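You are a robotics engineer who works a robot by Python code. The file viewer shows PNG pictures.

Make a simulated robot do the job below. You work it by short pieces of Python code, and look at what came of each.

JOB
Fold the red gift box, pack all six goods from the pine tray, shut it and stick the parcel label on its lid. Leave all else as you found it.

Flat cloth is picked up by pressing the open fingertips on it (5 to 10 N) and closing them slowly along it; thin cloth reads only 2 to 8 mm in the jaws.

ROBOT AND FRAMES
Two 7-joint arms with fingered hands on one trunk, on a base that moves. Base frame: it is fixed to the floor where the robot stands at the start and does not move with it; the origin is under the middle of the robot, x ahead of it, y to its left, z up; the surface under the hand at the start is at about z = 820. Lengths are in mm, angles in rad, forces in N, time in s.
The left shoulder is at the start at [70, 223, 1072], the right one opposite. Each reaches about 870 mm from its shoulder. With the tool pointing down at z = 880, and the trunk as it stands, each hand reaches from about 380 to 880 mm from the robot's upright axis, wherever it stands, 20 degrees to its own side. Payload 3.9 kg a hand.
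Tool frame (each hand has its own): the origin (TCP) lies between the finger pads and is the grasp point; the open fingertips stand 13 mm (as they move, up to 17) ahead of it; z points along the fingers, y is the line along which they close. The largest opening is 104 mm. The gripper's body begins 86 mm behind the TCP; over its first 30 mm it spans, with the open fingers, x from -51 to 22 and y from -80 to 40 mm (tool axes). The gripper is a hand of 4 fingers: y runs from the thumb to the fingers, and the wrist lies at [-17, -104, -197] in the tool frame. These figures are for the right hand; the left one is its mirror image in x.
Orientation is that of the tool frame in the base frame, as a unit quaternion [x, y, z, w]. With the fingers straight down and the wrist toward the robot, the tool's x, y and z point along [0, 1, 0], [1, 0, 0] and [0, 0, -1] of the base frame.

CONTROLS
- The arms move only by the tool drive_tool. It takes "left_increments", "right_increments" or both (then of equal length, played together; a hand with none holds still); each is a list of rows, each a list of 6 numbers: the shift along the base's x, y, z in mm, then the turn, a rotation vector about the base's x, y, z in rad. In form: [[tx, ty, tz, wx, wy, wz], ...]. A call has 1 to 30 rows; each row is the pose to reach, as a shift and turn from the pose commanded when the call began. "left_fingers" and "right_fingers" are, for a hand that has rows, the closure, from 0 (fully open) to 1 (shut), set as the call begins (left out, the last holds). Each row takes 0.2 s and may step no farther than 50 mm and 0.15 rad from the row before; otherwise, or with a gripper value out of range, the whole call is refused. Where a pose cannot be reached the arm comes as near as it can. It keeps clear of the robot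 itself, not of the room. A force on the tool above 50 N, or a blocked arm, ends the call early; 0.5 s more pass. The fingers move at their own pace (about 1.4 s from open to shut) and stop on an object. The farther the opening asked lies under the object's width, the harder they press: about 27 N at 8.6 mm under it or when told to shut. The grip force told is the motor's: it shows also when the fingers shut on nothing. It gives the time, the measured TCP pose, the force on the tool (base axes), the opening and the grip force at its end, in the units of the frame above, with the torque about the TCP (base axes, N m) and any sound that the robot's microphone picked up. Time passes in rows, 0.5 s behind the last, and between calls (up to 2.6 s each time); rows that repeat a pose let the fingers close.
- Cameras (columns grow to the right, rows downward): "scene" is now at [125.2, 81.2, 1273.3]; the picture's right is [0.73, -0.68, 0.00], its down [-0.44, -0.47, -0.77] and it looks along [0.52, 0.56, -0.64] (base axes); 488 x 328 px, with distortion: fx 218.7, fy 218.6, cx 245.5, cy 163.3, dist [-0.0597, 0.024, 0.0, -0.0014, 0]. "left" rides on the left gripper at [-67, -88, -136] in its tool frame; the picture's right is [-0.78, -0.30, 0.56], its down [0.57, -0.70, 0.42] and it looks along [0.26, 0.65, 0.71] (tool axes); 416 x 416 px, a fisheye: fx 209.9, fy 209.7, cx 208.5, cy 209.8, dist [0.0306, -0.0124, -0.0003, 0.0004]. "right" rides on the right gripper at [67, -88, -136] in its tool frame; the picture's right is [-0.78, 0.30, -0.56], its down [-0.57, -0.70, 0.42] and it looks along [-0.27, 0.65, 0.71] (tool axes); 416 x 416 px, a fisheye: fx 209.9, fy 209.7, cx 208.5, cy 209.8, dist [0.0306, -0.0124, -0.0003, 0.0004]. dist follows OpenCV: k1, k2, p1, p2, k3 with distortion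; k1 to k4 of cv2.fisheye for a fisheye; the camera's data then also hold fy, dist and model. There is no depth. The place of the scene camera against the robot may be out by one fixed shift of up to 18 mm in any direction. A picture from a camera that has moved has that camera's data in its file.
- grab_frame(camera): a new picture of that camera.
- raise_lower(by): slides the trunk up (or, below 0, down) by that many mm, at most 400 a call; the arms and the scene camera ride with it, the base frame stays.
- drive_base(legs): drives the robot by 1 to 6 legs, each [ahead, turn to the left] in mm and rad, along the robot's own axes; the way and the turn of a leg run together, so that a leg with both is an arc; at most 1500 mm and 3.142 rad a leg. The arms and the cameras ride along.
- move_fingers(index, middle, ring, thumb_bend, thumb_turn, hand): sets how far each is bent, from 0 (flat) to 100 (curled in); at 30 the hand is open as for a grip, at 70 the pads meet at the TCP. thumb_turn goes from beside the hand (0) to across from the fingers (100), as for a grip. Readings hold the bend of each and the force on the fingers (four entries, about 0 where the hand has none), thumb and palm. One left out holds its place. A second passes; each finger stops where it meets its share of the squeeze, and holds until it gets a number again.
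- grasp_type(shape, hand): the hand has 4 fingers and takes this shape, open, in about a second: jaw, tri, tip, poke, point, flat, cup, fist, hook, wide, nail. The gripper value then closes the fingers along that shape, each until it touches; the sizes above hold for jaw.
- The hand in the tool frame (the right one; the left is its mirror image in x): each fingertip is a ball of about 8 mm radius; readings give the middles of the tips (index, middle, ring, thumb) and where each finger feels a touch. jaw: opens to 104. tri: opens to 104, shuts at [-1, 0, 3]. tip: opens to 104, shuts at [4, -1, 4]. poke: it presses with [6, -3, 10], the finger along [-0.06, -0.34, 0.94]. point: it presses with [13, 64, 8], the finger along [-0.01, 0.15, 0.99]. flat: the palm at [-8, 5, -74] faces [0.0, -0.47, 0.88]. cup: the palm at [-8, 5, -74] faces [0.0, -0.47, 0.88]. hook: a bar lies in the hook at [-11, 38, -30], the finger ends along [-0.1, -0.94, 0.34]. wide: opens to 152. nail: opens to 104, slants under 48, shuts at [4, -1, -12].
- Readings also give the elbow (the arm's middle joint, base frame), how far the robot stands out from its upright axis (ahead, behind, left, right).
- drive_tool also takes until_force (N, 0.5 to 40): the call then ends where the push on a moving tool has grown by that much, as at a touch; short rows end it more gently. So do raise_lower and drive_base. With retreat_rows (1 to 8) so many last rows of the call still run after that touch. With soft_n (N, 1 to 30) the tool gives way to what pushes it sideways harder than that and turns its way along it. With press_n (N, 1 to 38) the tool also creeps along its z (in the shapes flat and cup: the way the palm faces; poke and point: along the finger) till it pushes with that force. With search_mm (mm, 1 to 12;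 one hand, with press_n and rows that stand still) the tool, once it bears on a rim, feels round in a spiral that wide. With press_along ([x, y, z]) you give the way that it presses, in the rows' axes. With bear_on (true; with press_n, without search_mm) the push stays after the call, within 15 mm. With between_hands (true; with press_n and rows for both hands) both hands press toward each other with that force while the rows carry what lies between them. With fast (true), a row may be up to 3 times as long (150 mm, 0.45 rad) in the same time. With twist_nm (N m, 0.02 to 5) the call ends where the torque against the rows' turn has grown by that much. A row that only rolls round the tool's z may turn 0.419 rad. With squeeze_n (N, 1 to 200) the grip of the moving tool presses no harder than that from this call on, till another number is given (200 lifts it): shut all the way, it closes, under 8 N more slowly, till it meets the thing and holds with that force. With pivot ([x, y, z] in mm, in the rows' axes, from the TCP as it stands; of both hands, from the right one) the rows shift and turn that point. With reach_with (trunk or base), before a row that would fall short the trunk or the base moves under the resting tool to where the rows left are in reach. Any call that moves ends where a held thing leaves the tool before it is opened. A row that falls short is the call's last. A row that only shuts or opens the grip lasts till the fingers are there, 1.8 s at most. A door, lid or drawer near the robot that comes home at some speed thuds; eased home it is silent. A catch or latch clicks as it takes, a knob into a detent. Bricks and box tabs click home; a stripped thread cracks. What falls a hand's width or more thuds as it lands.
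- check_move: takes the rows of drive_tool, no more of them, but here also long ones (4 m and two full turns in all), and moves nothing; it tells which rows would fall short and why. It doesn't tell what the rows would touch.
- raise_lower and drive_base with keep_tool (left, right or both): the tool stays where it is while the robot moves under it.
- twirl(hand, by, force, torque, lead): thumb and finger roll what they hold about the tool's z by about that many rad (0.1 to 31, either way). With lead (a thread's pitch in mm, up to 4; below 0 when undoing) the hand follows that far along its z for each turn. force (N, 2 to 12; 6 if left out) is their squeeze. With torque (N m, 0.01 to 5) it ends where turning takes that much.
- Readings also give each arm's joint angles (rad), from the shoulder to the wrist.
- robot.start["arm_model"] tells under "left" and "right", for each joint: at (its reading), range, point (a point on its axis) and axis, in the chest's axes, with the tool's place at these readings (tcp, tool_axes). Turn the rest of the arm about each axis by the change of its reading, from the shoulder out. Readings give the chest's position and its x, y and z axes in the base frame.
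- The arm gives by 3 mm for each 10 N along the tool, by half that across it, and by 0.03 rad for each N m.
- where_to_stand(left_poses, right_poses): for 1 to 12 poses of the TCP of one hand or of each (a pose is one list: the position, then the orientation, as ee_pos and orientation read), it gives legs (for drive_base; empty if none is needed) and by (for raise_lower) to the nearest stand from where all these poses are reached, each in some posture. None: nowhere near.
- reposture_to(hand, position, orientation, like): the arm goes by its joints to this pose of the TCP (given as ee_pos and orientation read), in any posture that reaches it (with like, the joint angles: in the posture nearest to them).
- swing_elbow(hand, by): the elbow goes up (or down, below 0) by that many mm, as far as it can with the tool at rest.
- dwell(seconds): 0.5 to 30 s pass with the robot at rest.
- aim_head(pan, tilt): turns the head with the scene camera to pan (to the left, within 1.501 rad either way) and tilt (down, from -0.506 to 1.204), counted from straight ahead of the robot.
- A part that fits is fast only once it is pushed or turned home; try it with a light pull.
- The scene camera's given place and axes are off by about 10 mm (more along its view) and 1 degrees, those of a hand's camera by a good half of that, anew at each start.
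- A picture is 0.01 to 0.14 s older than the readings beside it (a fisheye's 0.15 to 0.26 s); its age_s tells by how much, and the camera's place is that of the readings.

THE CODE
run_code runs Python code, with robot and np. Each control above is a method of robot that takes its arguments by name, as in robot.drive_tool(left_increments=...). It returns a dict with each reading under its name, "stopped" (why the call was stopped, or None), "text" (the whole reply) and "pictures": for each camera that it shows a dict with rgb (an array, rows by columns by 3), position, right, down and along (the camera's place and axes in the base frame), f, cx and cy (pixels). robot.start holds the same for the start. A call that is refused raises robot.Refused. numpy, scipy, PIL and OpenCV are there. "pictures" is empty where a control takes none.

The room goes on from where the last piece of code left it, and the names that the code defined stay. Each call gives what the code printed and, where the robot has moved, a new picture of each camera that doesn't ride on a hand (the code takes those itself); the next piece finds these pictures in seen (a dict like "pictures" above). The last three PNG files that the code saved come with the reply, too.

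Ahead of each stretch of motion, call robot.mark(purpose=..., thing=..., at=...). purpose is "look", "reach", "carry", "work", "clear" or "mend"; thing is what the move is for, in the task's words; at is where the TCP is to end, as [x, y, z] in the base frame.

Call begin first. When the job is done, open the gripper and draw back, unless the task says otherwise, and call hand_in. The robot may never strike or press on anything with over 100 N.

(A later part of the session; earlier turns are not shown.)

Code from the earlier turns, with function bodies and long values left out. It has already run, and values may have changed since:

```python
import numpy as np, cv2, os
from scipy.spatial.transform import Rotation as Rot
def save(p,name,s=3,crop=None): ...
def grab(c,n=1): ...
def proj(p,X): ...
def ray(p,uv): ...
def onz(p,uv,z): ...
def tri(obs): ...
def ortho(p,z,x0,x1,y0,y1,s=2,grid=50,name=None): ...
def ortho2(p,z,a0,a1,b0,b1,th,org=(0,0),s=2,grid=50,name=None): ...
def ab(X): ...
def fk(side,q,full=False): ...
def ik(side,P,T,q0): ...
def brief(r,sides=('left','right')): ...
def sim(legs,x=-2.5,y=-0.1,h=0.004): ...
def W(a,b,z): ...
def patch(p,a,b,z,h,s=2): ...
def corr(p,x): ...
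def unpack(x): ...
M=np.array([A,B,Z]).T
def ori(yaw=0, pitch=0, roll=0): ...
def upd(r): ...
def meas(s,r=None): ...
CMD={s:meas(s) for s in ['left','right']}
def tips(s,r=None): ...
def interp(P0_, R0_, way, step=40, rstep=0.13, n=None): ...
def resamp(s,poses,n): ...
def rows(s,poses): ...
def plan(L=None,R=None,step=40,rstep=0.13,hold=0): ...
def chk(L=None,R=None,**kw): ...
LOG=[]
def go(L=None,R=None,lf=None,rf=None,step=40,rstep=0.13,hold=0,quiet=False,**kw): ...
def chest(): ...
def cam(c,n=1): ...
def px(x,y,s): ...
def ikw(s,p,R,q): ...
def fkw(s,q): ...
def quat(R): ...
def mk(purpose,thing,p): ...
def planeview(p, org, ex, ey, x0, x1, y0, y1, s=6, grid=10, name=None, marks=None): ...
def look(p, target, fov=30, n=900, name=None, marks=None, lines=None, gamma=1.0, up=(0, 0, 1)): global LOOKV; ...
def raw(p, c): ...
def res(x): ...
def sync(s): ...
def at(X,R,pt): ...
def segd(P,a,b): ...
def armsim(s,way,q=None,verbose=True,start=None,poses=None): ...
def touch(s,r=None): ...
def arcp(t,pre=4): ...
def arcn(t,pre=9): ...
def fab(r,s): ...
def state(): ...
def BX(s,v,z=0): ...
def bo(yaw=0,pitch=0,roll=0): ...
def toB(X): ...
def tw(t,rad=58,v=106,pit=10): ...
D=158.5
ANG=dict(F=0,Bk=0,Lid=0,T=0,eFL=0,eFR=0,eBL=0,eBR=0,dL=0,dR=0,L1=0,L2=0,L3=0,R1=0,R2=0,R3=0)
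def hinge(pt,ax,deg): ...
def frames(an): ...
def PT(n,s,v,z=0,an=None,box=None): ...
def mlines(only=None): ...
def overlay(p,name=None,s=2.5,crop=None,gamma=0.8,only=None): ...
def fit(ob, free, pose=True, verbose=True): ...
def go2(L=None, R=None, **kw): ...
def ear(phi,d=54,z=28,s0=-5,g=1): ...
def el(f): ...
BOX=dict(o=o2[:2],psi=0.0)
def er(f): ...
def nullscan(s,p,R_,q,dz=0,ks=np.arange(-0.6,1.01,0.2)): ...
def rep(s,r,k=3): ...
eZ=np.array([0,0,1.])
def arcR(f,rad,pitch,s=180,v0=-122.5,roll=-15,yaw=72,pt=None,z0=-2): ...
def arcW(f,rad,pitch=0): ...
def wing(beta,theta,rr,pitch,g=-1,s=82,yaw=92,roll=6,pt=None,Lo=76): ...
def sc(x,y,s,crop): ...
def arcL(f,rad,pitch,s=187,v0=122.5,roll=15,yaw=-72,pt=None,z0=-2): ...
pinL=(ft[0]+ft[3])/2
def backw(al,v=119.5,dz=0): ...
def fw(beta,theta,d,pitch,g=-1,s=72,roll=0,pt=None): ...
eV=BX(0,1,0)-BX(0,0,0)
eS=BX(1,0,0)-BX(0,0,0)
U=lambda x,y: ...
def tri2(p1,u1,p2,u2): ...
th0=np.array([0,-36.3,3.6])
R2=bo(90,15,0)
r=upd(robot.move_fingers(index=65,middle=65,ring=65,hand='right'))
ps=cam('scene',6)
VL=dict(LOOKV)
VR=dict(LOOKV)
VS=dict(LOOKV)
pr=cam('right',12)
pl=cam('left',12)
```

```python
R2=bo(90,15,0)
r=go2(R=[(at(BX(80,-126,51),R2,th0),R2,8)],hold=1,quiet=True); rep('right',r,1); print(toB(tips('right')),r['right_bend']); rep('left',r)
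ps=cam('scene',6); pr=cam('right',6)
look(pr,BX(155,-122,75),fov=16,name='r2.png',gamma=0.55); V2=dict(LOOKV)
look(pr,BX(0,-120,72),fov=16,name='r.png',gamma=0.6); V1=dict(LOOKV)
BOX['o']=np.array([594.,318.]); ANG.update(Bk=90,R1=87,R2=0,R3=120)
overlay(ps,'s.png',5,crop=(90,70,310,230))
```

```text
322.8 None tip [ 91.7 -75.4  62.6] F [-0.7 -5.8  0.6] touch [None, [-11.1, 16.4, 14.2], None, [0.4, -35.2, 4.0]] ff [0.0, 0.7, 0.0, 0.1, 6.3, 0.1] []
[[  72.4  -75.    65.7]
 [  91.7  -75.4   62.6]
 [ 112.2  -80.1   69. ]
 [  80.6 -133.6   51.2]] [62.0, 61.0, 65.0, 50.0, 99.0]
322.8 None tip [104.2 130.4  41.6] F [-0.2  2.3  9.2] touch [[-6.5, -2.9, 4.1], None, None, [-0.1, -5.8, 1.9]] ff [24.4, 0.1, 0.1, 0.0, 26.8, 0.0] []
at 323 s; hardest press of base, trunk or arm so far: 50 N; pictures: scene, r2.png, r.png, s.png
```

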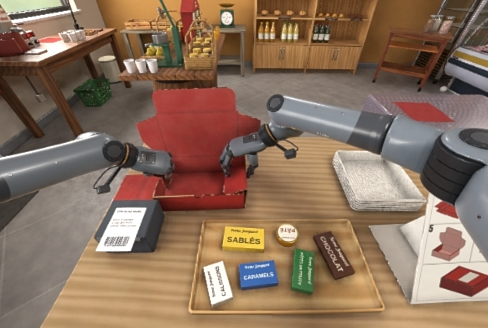

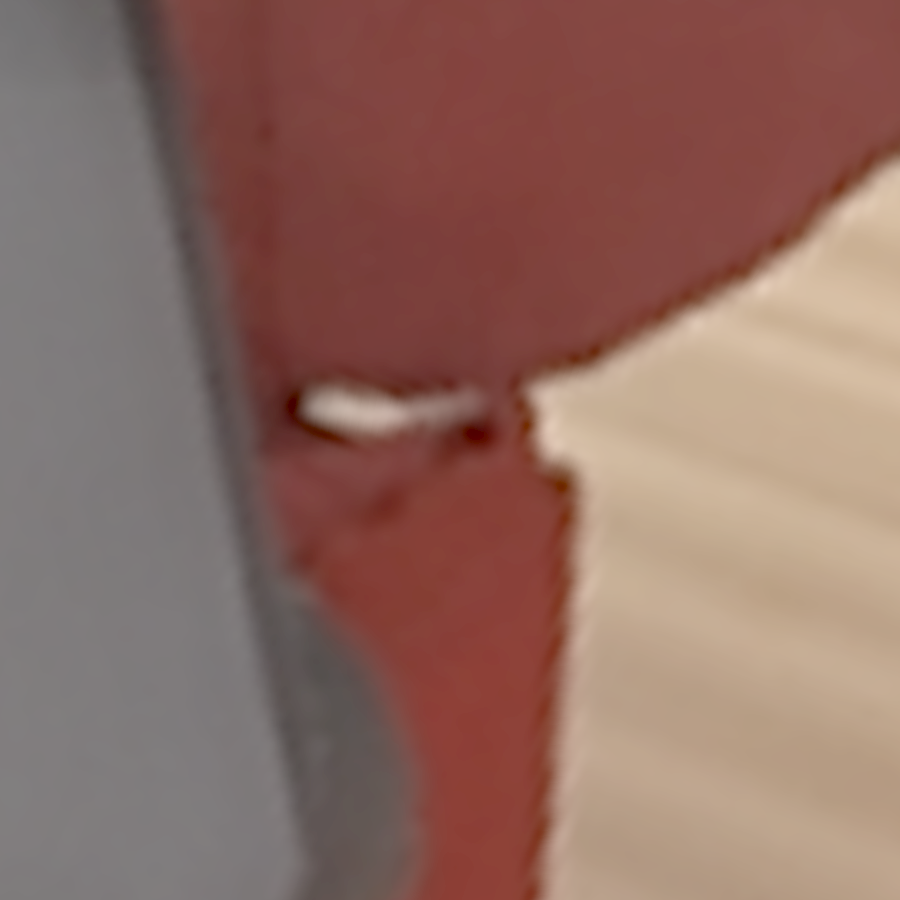

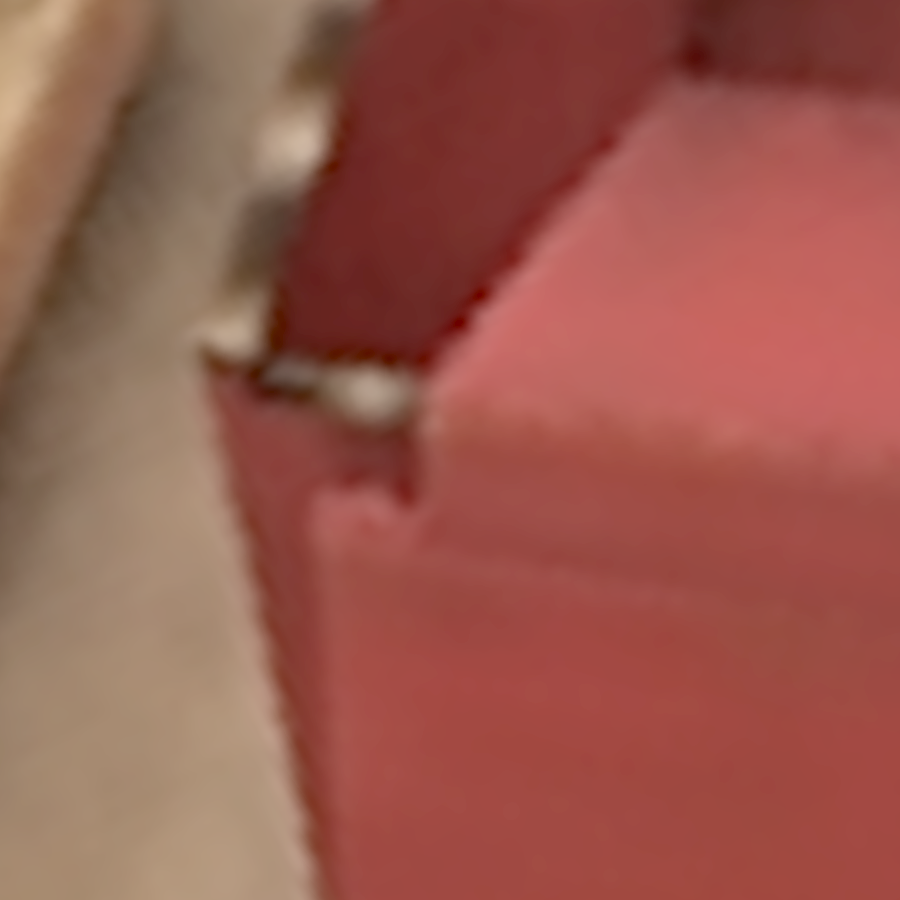

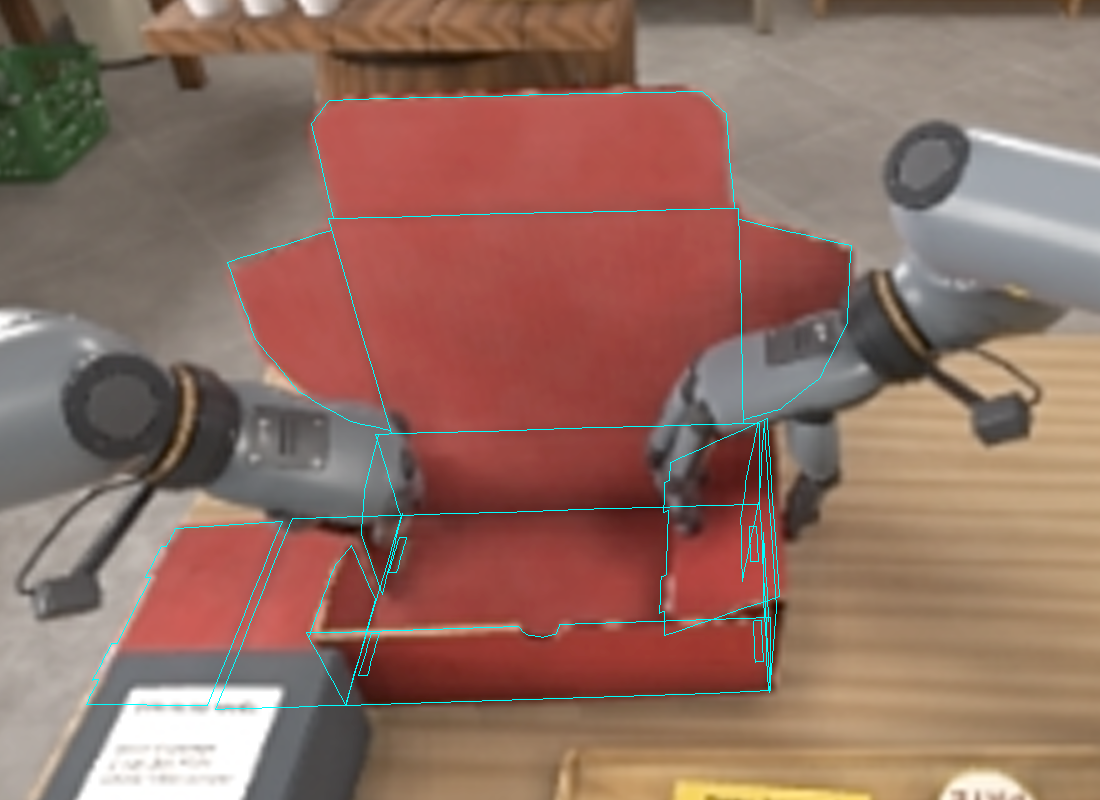

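```python
p,R_=CMD['left']; Lhold=(p.copy(),R_.copy()); X=p+R_@pinL; R2=bo(-88,0,26)
r=go2(L=[(at(X+5*eZ+4*eS,R2,pinL),R2,3)],hold=1,quiet=True); rep('left',r); rep('right',r,1); print(toB(tips('right')))
ps=cam('scene',6); pr=cam('right',6)
look(pr,BX(155,-124,75),fov=16,name='r2.png',gamma=0.55); V2=dict(LOOKV)
look(pr,BX(0,-122,72),fov=16,name='r.png',gamma=0.6); V1=dict(LOOKV)
overlay(ps,'s.png',5,crop=(90,70,310,230))
```

```text
323.8 None tip [109.4 129.9  40.8] F [1.  3.7 2.1] touch [[-6.8, -2.7, 4.3], None, None, [0.0, -6.1, 2.3]] ff [24.0, 0.0, 0.0, 0.1, 27.3, 0.1] []
323.8 None tip [ 94.4 -76.6  63.5] F [-1.6 -2.1 -0.9] touch [None, [-8.8, 14.2, 13.2], None, [0.7, -33.3, 3.9]] ff [0.1, 1.2, 0.0, 0.0, 5.0, 0.0] []
[[  76.5  -78.    64.7]
 [  94.4  -76.6   63.5]
 [ 114.6  -78.3   68.7]
 [  82.8 -131.3   51.3]]
at 324 s; hardest press of base, trunk or arm so far: 50 N; pictures: scene, r2.png, r.png, s.png
```

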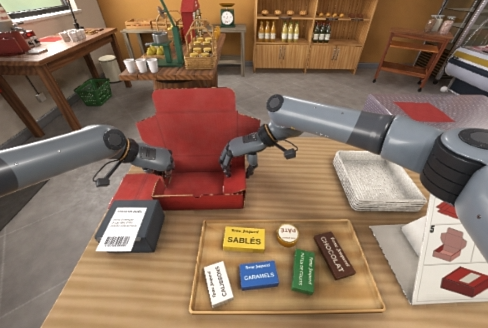

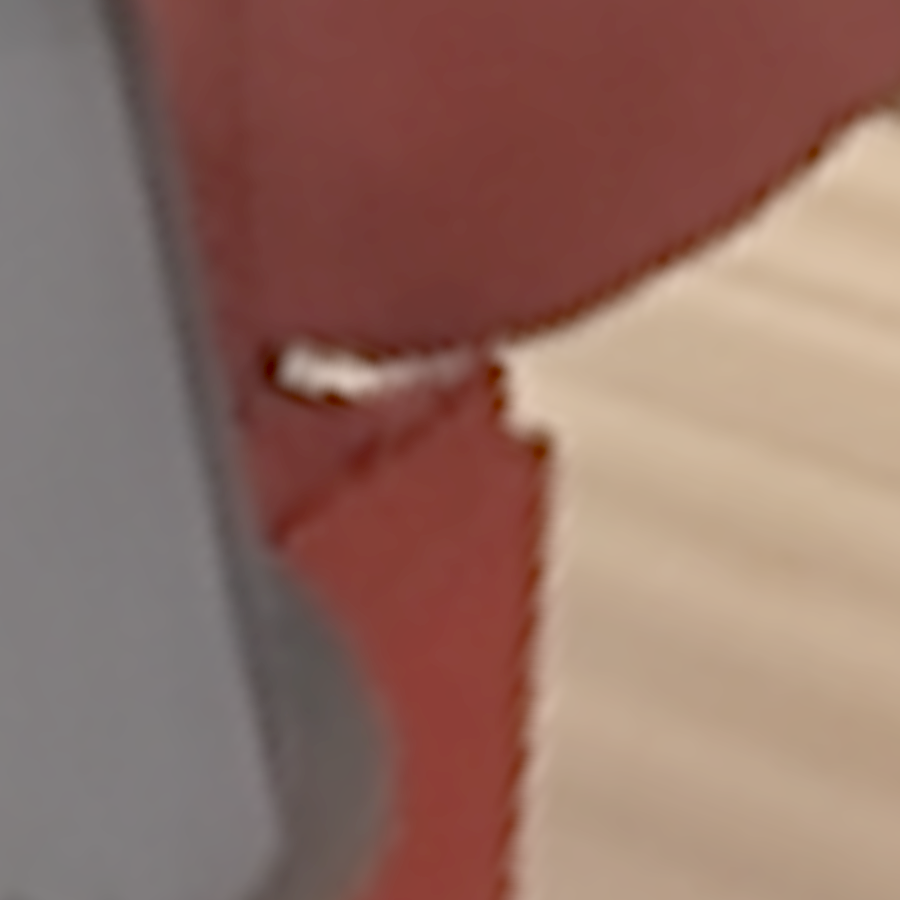

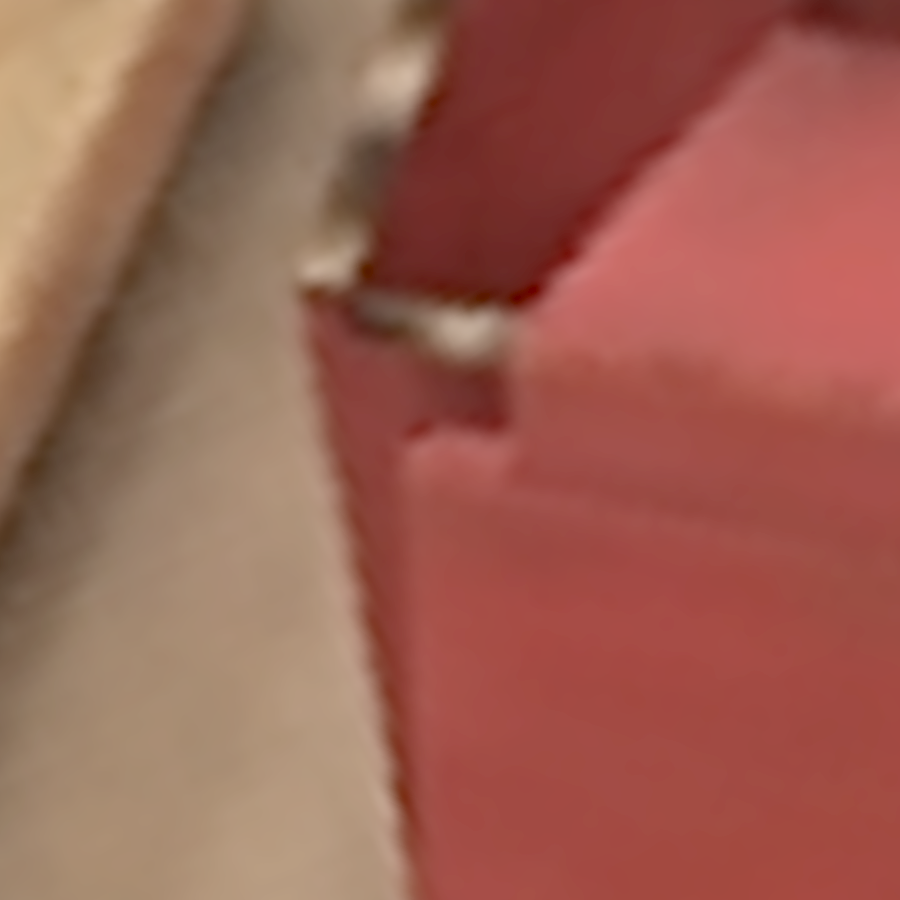

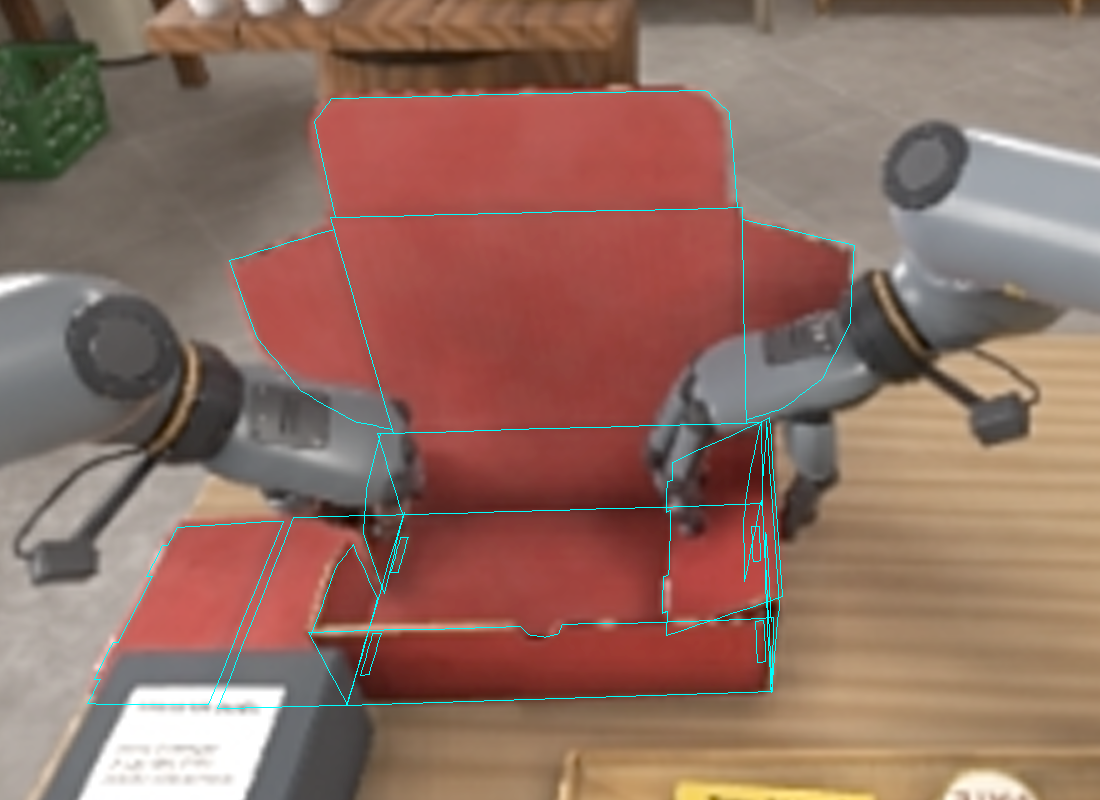

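```python
pr=cam('right',2); pl=cam('left',6)
def tool_plane(p,s,uv,x):
    P_,R_=meas(s); c=R_.T@(M.T@p['position']-P_); d=R_.T@(M.T@ray(p,np.array(uv,float))); return np.round(c+d*(x-c[0])/d[0],1)
for nm,(x,y) in (('DIP',(510,355)),('PIP',(505,255)),('DIP low edge',(483,370)),('PIP low edge',(482,272)),('MCP',(720,110))):
    print(nm,[tool_plane(pr,'right',(100+x/4,140+y/4),xx) for xx in (14,17,20)])
# side views of the left hand, whose middle and ring are curled
P_,R_=meas('left'); pr=cam('right',8); ps=cam('scene',8)
planeview(ps,P_+R_@[11,0,0],R_[:,1],-R_[:,2],-70,70,-20,110,s=6,name='s.png')
planeview(pl,P_+R_@[3,0,0],R_[:,1],-R_[:,2],-70,70,-20,110,s=6,name='l.png')
look(pr,P_+R_@[11,20,-30],fov=22,name='r.png',gamma=0.7,marks=[P_+R_@np.array(m) for m in ([11,10,-27],[11,35,-35])])
```

```text
DIP [array([ 14. ,  -5.6, -40. ]), array([ 17. , -10.4, -45.4]), array([ 20. , -15.1, -50.7])]
PIP [array([ 14. ,  25.8, -27. ]), array([ 17. ,  19.1, -33.1]), array([ 20. ,  12.5, -39.2])]
DIP low edge [array([ 14. ,  -5.4, -33. ]), array([ 17. , -10.1, -38.8]), array([ 20. , -14.9, -44.5])]
PIP low edge [array([ 14. ,  25.7, -19.7]), array([ 17. ,  19.1, -26.3]), array([ 20. ,  12.4, -32.9])]
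MCP [array([ 14. ,  22.1, -80.5]), array([ 17. ,  15.7, -83.4]), array([ 20. ,   9.3, -86.4])]
at 324 s; hardest press of base, trunk or arm so far: 50 N; pictures: s.png, l.png, r.png
```

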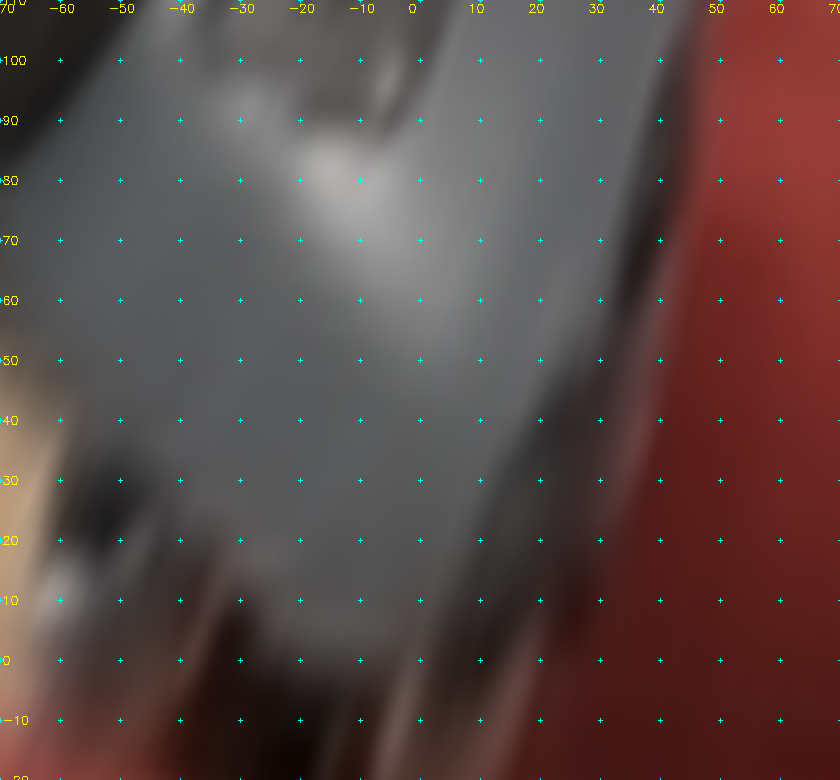

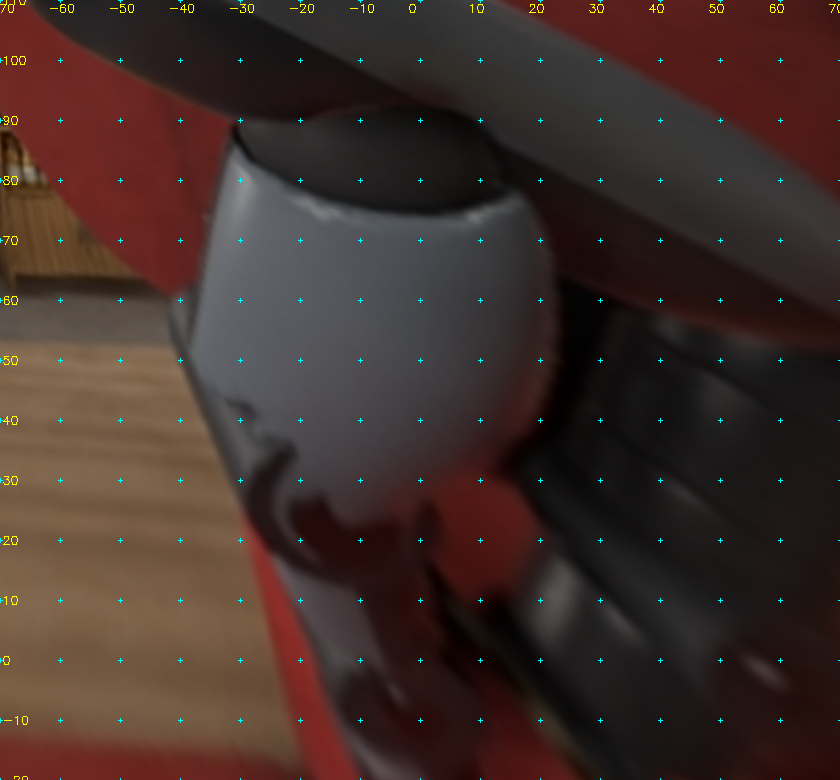

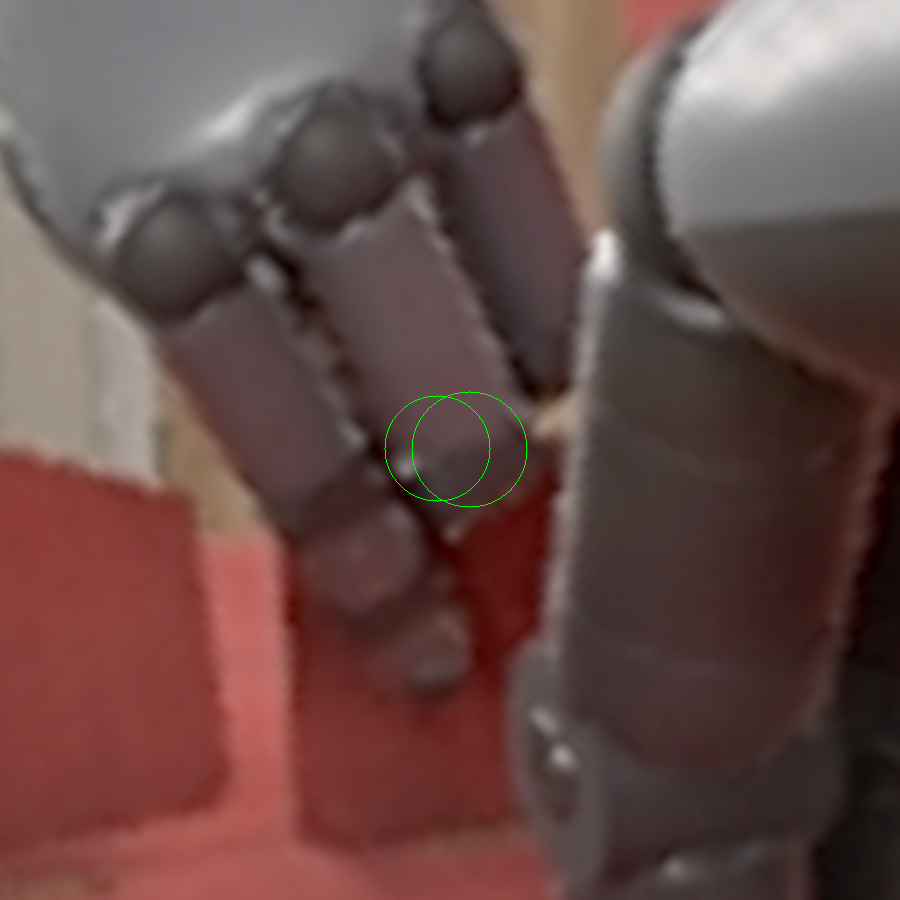

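```python
for r in LOG:
    if 255<r['t']<260 or r['t']>310:
        F=-ab(r['right_ft_force']); T=-(M.T@np.array(r['right_torque'])); P=ab(r['right_ee_pos'])
        o=np.array([680,265.5-123+4,821.5]) if r['t']<260 else np.array([680,317-123+3,821.5])
        Mx=T+np.cross((P-o)/1000,F)
        print(r['t'],'F',np.round(F,1),'T',np.round(T,2),'closing moment',round(-Mx[0],3),r['right_finger forces'], r.get('right_mean force'))
r=upd(robot.dwell(seconds=1.0)); F=-ab(r['right_ft_force']); T=-(M.T@np.array(r['right_torque'])); P=ab(r['right_ee_pos']); print(r['text'])
```

```text
256.1 F [ 1.9  2.3 -1. ] T [0.08 0.   0.09] closing moment 0.084 [11.3, 2.1, 0.0, 0.1, 15.6, 0.0] None
258.2 F [0.3 0.8 0.2] T [0.04 0.05 0.05] closing moment 0.042 [12.5, 2.2, 0.1, 0.0, 15.7, 0.0] None
259.5 F [ 0.5 -0.1  0.4] T [-0.01  0.04  0.05] closing moment -0.016 [12.6, 2.6, 0.0, 0.0, 15.1, 0.1] None
311.4 F [ 0.1  0.3 -0.1] T [-0.01 -0.01 -0.01] closing moment 0.03 [0.0, 0.0, 0.0, 0.0, 0.0, 0.0] None
313.8 F [ 0.4  0.5 -1.8] T [-0.06 -0.04 -0.  ] closing moment 0.106 [1.3, 0.1, 0.0, 0.1, 0.1, 0.1] None
315.9 F [ 0.6  0.9 -3.7] T [-0.15 -0.02 -0.02] closing moment 0.288 [2.1, 2.0, 0.1, 0.0, 0.9, 0.1] None
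318.2 F [  4.1  -1.6 -23.9] T [-0.46  0.17 -0.21] closing moment 1.084 [9.3, 6.0, 7.5, 0.0, 7.1, 0.0] None
319.7 F [3.2 4.4 0.1] T [-0.34 -0.06 -0.12] closing moment 0.574 [2.6, 2.4, 2.1, 0.1, 8.9, 0.0] None
320.7 F [1.1 4.2 0.8] T [0.04 0.01 0.01] closing moment 0.28 [0.4, 0.0, 0.0, 0.1, 4.7, 0.0] None
322.8 F [ 0.5  5.8 -0.6] T [ 0.01 -0.    0.1 ] closing moment 0.389 [0.0, 0.7, 0.0, 0.1, 6.3, 0.1] None
323.8 F [1.5 2.2 0.9] T [-0.   -0.    0.03] closing moment 0.116 [0.1, 1.2, 0.0, 0.0, 5.0, 0.0] None
t: 324.8
left_ee_pos: [482.9, 670.1, 865.1]
left_orientation: [0.948, 0.223, 0.223, -0.053]
left_ft_force: [-1.2, 3.1, 2.7]
left_mean force: [-0.87, 2.78, 2.81]
left_torque: [-0.05, -0.11, 0.14]
left_gripper_width: 0.3
left_gripper_force: 27.6
left_shape: tip
left_bend: [71.0, 100.0, 100.0, 67.0, 100.0]
left_finger forces: [24.2, 0.0, 0.0, 0.0, 27.3, 0.0]
left_fingertips: [[-6.5, 0.2, 4.8], [10.9, -1.4, -57.2], [30.3, -4.4, -64.5], [0.0, -11.3, 2.0]]
left_touch: [[-6.8, -3.8, 4.7], -, -, [0.0, -5.8, 1.7]]
left_joint angles: [1.012, 1.314, -1.141, 1.71, 1.916, -0.672, -1.251]
left_elbow: [32.3, 720.9, 1137.1]
right_ee_pos: [545.3, 465.9, 887.1]
right_orientation: [-0.205, 0.97, 0.127, -0.028]
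right_ft_force: [1.0, -2.5, -1.7]
right_mean force: [0.31, -3.16, -0.85]
right_torque: [-0.03, 0.0, -0.05]
right_gripper_width: 41.0
right_gripper_force: 3.2
right_shape: fingers
right_bend: [64.0, 63.0, 65.0, 50.0, 99.0]
right_finger forces: [0.2, 1.3, 0.0, 0.1, 4.9, 0.1]
right_fingertips: [[6.6, 14.5, 3.7], [-11.3, 15.6, 5.2], [-31.5, 15.3, -0.3], [0.1, -40.4, 2.9]]
right_touch: [-, [-9.9, 13.8, 13.2], -, [0.0, -33.8, 4.6]]
right_joint angles: [1.422, 0.668, -1.389, 1.201, 2.423, -0.888, -1.164]
right_elbow: [430.2, 56.1, 1145.5]
trunk travel left (down, up): [-592.0, 348.0]
robot x, y, heading: [-25.8, 199.4, 0.379]
stands out: [695.0, 235.0, 535.0, 375.0]
chest position: [-23.1, 198.1, 1138.4]
chest axes: [[0.9295, 0.3688, 0.0003], [-0.3688, 0.9295, 0.0001], [-0.0002, -0.0002, 1.0]]
head pan, tilt: [0.0, 0.721]
hardest press of base, trunk or arm so far: 50 N
stops so far: 1
at 325 s; hardest press of base, trunk or arm so far: 50 N; pictures: scene
```

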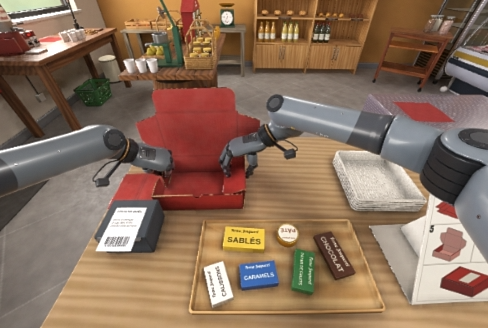

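```python
BOX['o']=np.array([597.5,318.]); 
p,R_=CMD['left']; h=BX(D,0,-1)
def rotL(deg,dz=0):
    Q=Rot.from_rotvec(np.radians(deg)*eV).as_matrix(); return (h+Q@(p-h)+dz*eZ,Q@R_)
print(toB(p+R_@pinL),toB(rotL(7)[0]+rotL(7)[1]@pinL))
r=go2(L=[rotL(2.5),rotL(5),rotL(7)],hold=1,quiet=True); rep('left',r); rep('right',r,1); print(toB(tips('right')))
ps=cam('scene',6); pr=cam('right',8)
look(pr,BX(155,-124,75),fov=16,name='r2.png',gamma=0.55); V2=dict(LOOKV)
look(pr,BX(0,-122,72),fov=16,name='r.png',gamma=0.6); V1=dict(LOOKV)
ANG['Bk']=84; overlay(ps,'s.png',5,crop=(90,70,310,230))
```

```text
[100.5 117.4  38. ] [105.7 117.4  44.8]
325.9 None tip [110.7 128.2  47.9] F [1.8 1.1 2.8] touch [[-7.3, -3.2, 4.3], None, None, [0.0, -5.8, 2.8]] ff [24.6, 0.0, 0.1, 0.0, 26.7, 0.1] []
325.9 None tip [ 90.7 -76.4  63.7] F [-1.1 -2.3 -0.3] touch [[8.1, 10.3, 8.9], [-7.9, 13.2, 13.5], None, [0.0, -31.7, 4.9]] ff [0.4, 0.9, 0.0, 0.0, 3.7, 0.0] []
[[  72.8  -77.8   64.9]
 [  90.7  -76.4   63.7]
 [ 110.9  -78.1   68.9]
 [  79.4 -129.1   51.2]]
at 326 s; hardest press of base, trunk or arm so far: 50 N; pictures: scene, r2.png, r.png, s.png
```

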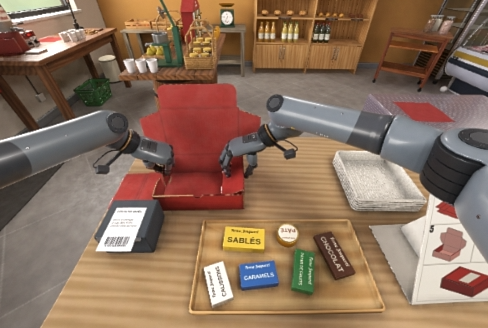

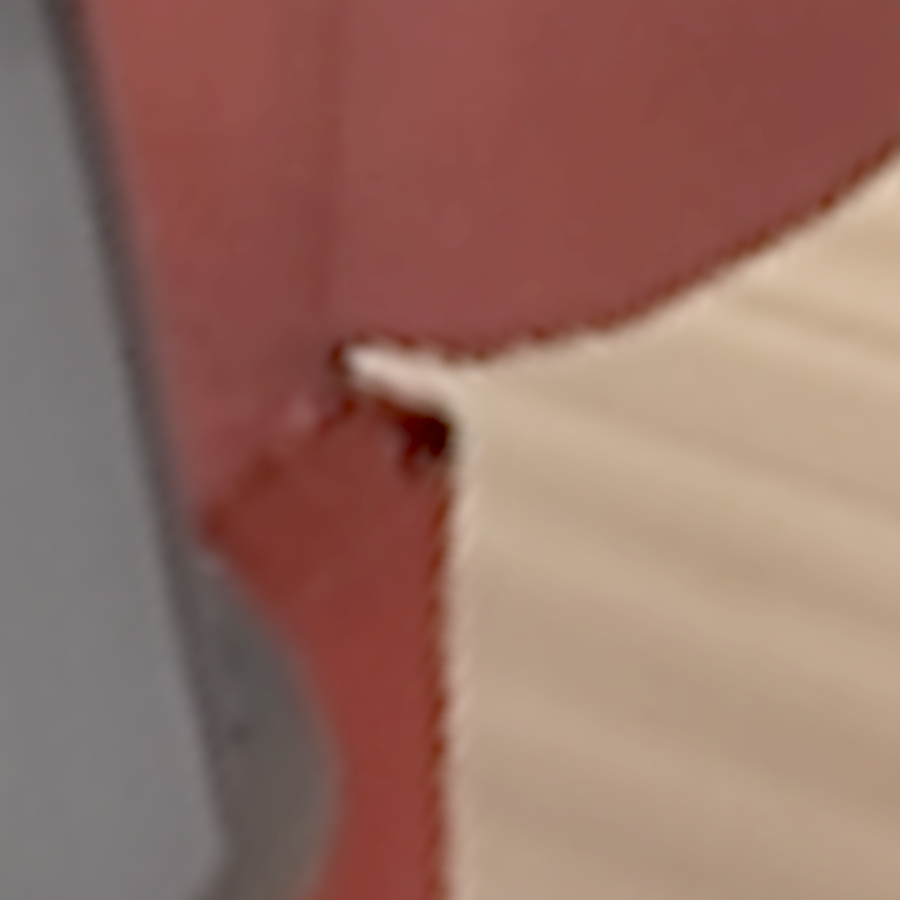

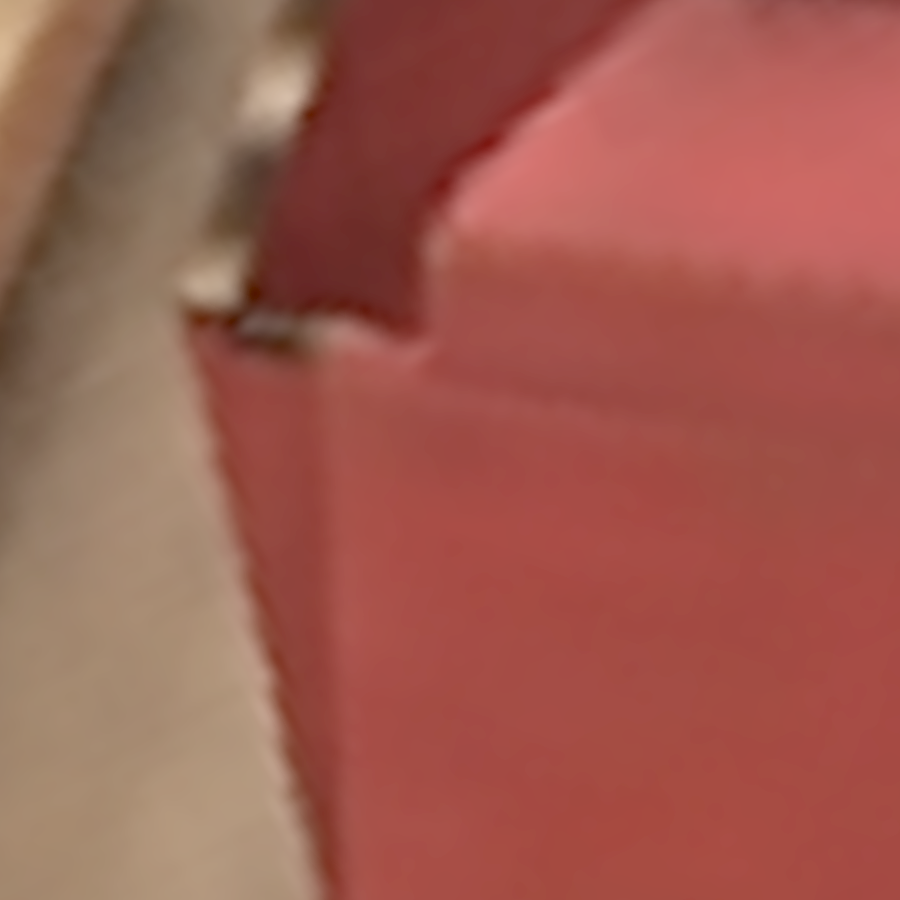

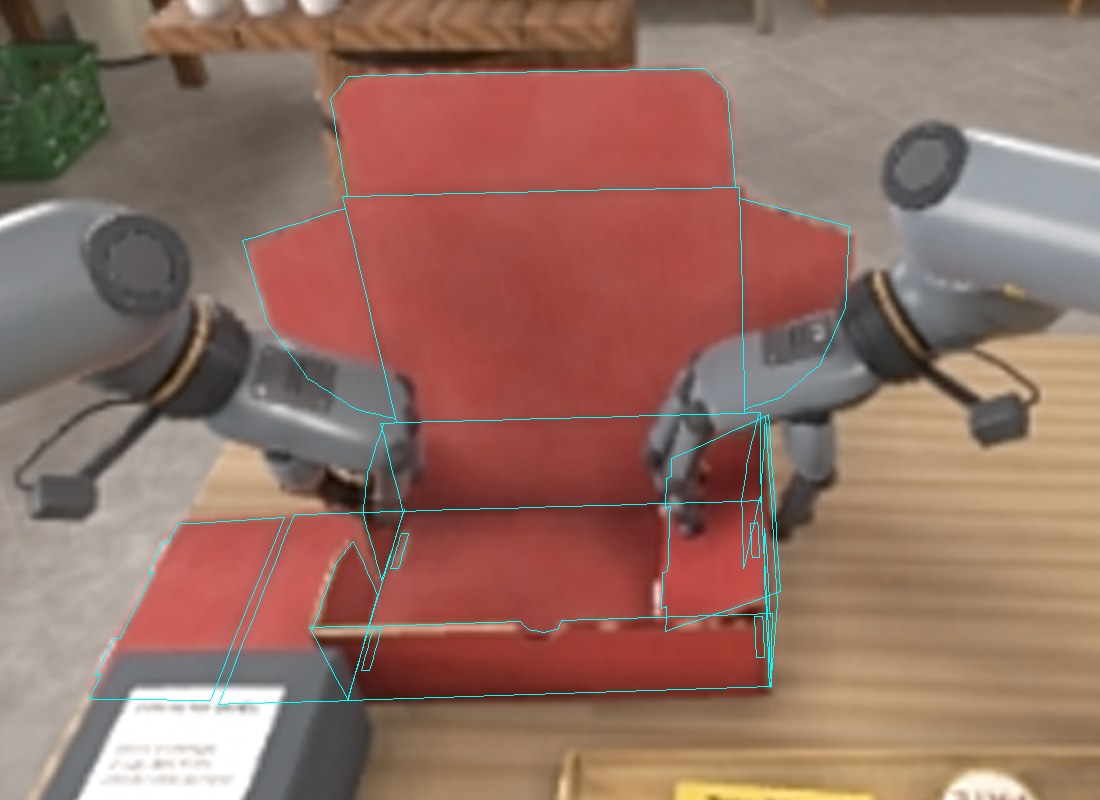

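```python
mk('work','right side wall of the gift box: roll it over the ears',BX(80,-95,40))
p,R_=CMD['right']; X=p+R_@th0; print(toB(X))
w=[(at(X-5*eZ+1*eV,bo(90,8,0),th0),bo(90,8,0),5),(at(X-13*eZ+1*eV,bo(90,2,0),th0),bo(90,2,0),5)]
r=go(R=w,until_force=9,quiet=True); rep('right',r,1); print(toB(tips('right')),r['right_bend']); rep('left',r)
ps=cam('scene',6); pr=cam('right',8); pl=cam('left',6)
look(pl,BX(100,-110,40),fov=32,name='l.png',gamma=0.55); VL=dict(LOOKV)
look(pr,BX(0,-120,72),fov=25,name='r.png',gamma=0.6); V1=dict(LOOKV)
overlay(ps,'s.png',5,crop=(90,70,310,230))
```

```text
[  77.4 -127.4   51. ]
327.4 None tip [ 90.4 -76.   44.2] F [ 0.6 -2.8  4.4] touch [[8.1, 8.1, 8.2], [-6.3, 11.1, 12.1], None, [0.0, -31.8, 2.8]] ff [1.1, 0.6, 0.1, 0.1, 4.0, 0.0] []
[[  70.6  -78.4   45.3]
 [  90.4  -76.    44.2]
 [ 110.5  -76.2   49. ]
 [  79.1 -130.    43.5]] [67.0, 65.0, 65.0, 53.0, 100.0]
327.4 None tip [110.4 128.6  48.4] F [1.5 2.9 4.2] touch [[-6.8, -3.2, 4.0], None, None, [-0.7, -5.9, 2.0]] ff [24.4, 0.0, 0.0, 0.0, 27.2, 0.0] []
at 327 s; hardest press of base, trunk or arm so far: 50 N; pictures: scene, l.png, r.png, s.png
```

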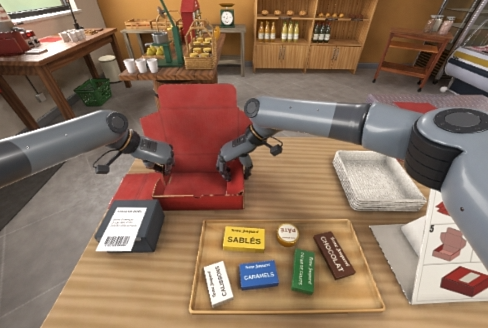

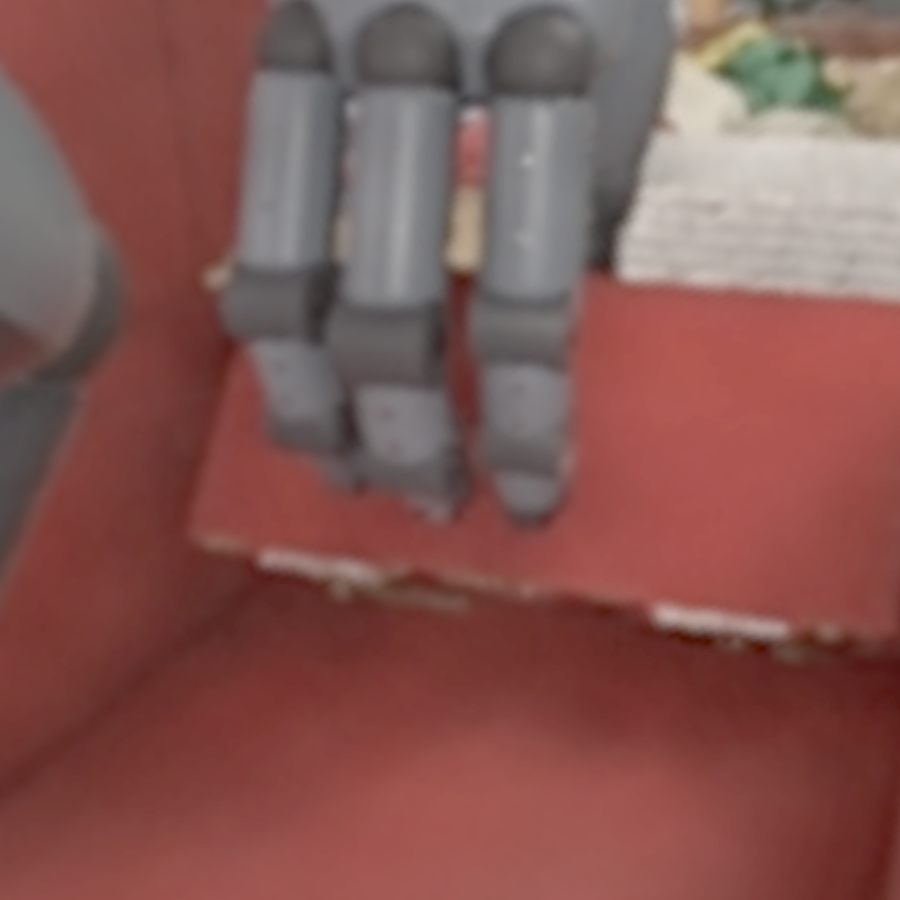

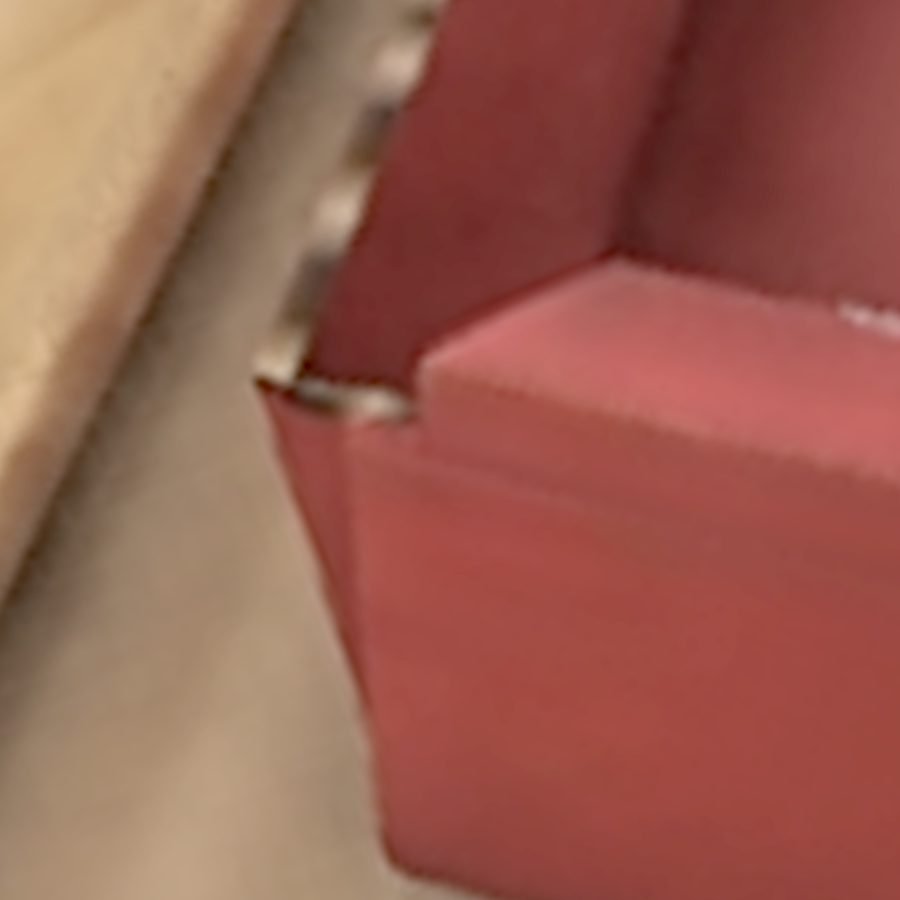

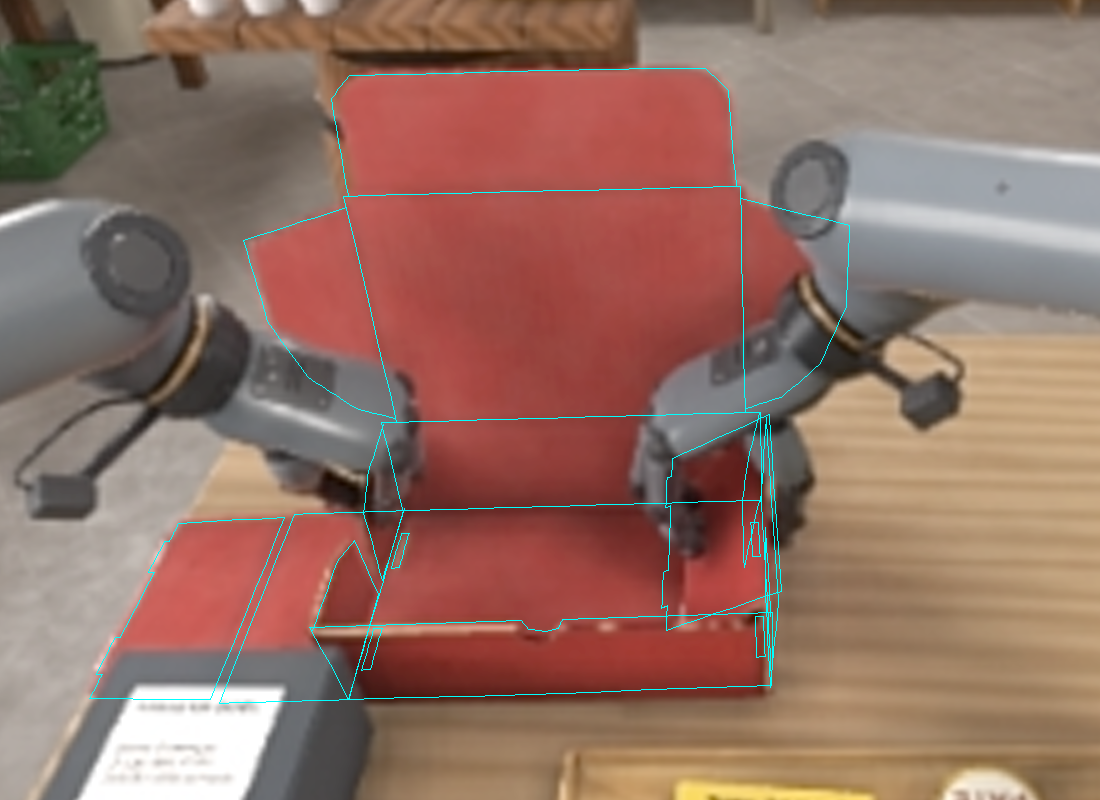

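```python
p,R_=CMD['right']; X=p+R_@th0
r=go(R=[(at(X-8*eZ,bo(90,0,0),th0),bo(90,0,0),4)],until_force=9,quiet=True); rep('right',r,1); print(toB(tips('right')),r['right_bend'])
if not r['stopped']:
    r=upd(robot.move_fingers(index=77,middle=77,ring=77,hand='right')); rep('right',r,1); print(toB(tips('right')),r['right_bend']); rep('left',r); brief(r,[])
ps=cam('scene',6); pr=cam('right',8); pl=cam('left',6)
look(pl,BX(100,-110,40),fov=32,name='l.png',gamma=0.55); VL=dict(LOOKV)
look(pr,BX(0,-120,72),fov=25,name='r.png',gamma=0.6); V1=dict(LOOKV)
overlay(ps,'s.png',5,crop=(90,70,310,230))
```

```text
328.4 None tip [ 90.8 -78.1  33.3] F [-0.4 -4.3  5. ] touch [None, [-7.3, 10.8, 11.8], None, [-0.1, -32.2, 4.0]] ff [0.0, 1.6, 0.0, 0.1, 5.4, 0.1] []
[[  72.   -76.5   33.6]
 [  90.8  -78.1   33.3]
 [ 111.2  -76.1   37.7]
 [  78.3 -129.7   34.7]] [64.0, 65.0, 65.0, 52.0, 100.0]
329.2 None tip [ 89.1 -82.6  38.1] F [ 0.  -1.7  4.5] touch [[8.2, -5.0, 4.1], None, [-32.4, -8.4, -2.0], [-0.5, -35.0, 2.4]] ff [4.8, 0.1, 3.2, 0.0, 7.9, 0.0] []
[[  71.9  -88.1   37.4]
 [  89.1  -82.6   38.1]
 [ 108.2  -91.5   47.5]
 [  77.7 -128.8   33.4]] [74.0, 72.0, 76.0, 54.0, 100.0]
329.2 None tip [111.2 129.4  45.8] F [0.7 2.4 3.2] touch [[-7.1, -2.9, 4.5], None, None, [0.1, -5.0, 2.5]] ff [24.3, 0.0, 0.1, 0.0, 26.7, 0.1] []
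t 329.2 stopped None
  > left_mean force: [-0.34, 2.42, 3.17]
  > left_touch: [[-7.1, -2.9, 4.5], -, -, [0.1, -5.0, 2.5]]
  > right_mean force: [0.7, -1.53, 4.46]
  > right_touch: [[8.2, -5.0, 4.1], -, [-32.4, -8.4, -2.0], [-0.5, -35.0, 2.4]]
  > hardest press of base, trunk or arm so far: 50 N
  > stops so far: 1
at 329 s; hardest press of base, trunk or arm so far: 50 N; pictures: scene, l.png, r.png, s.png
```

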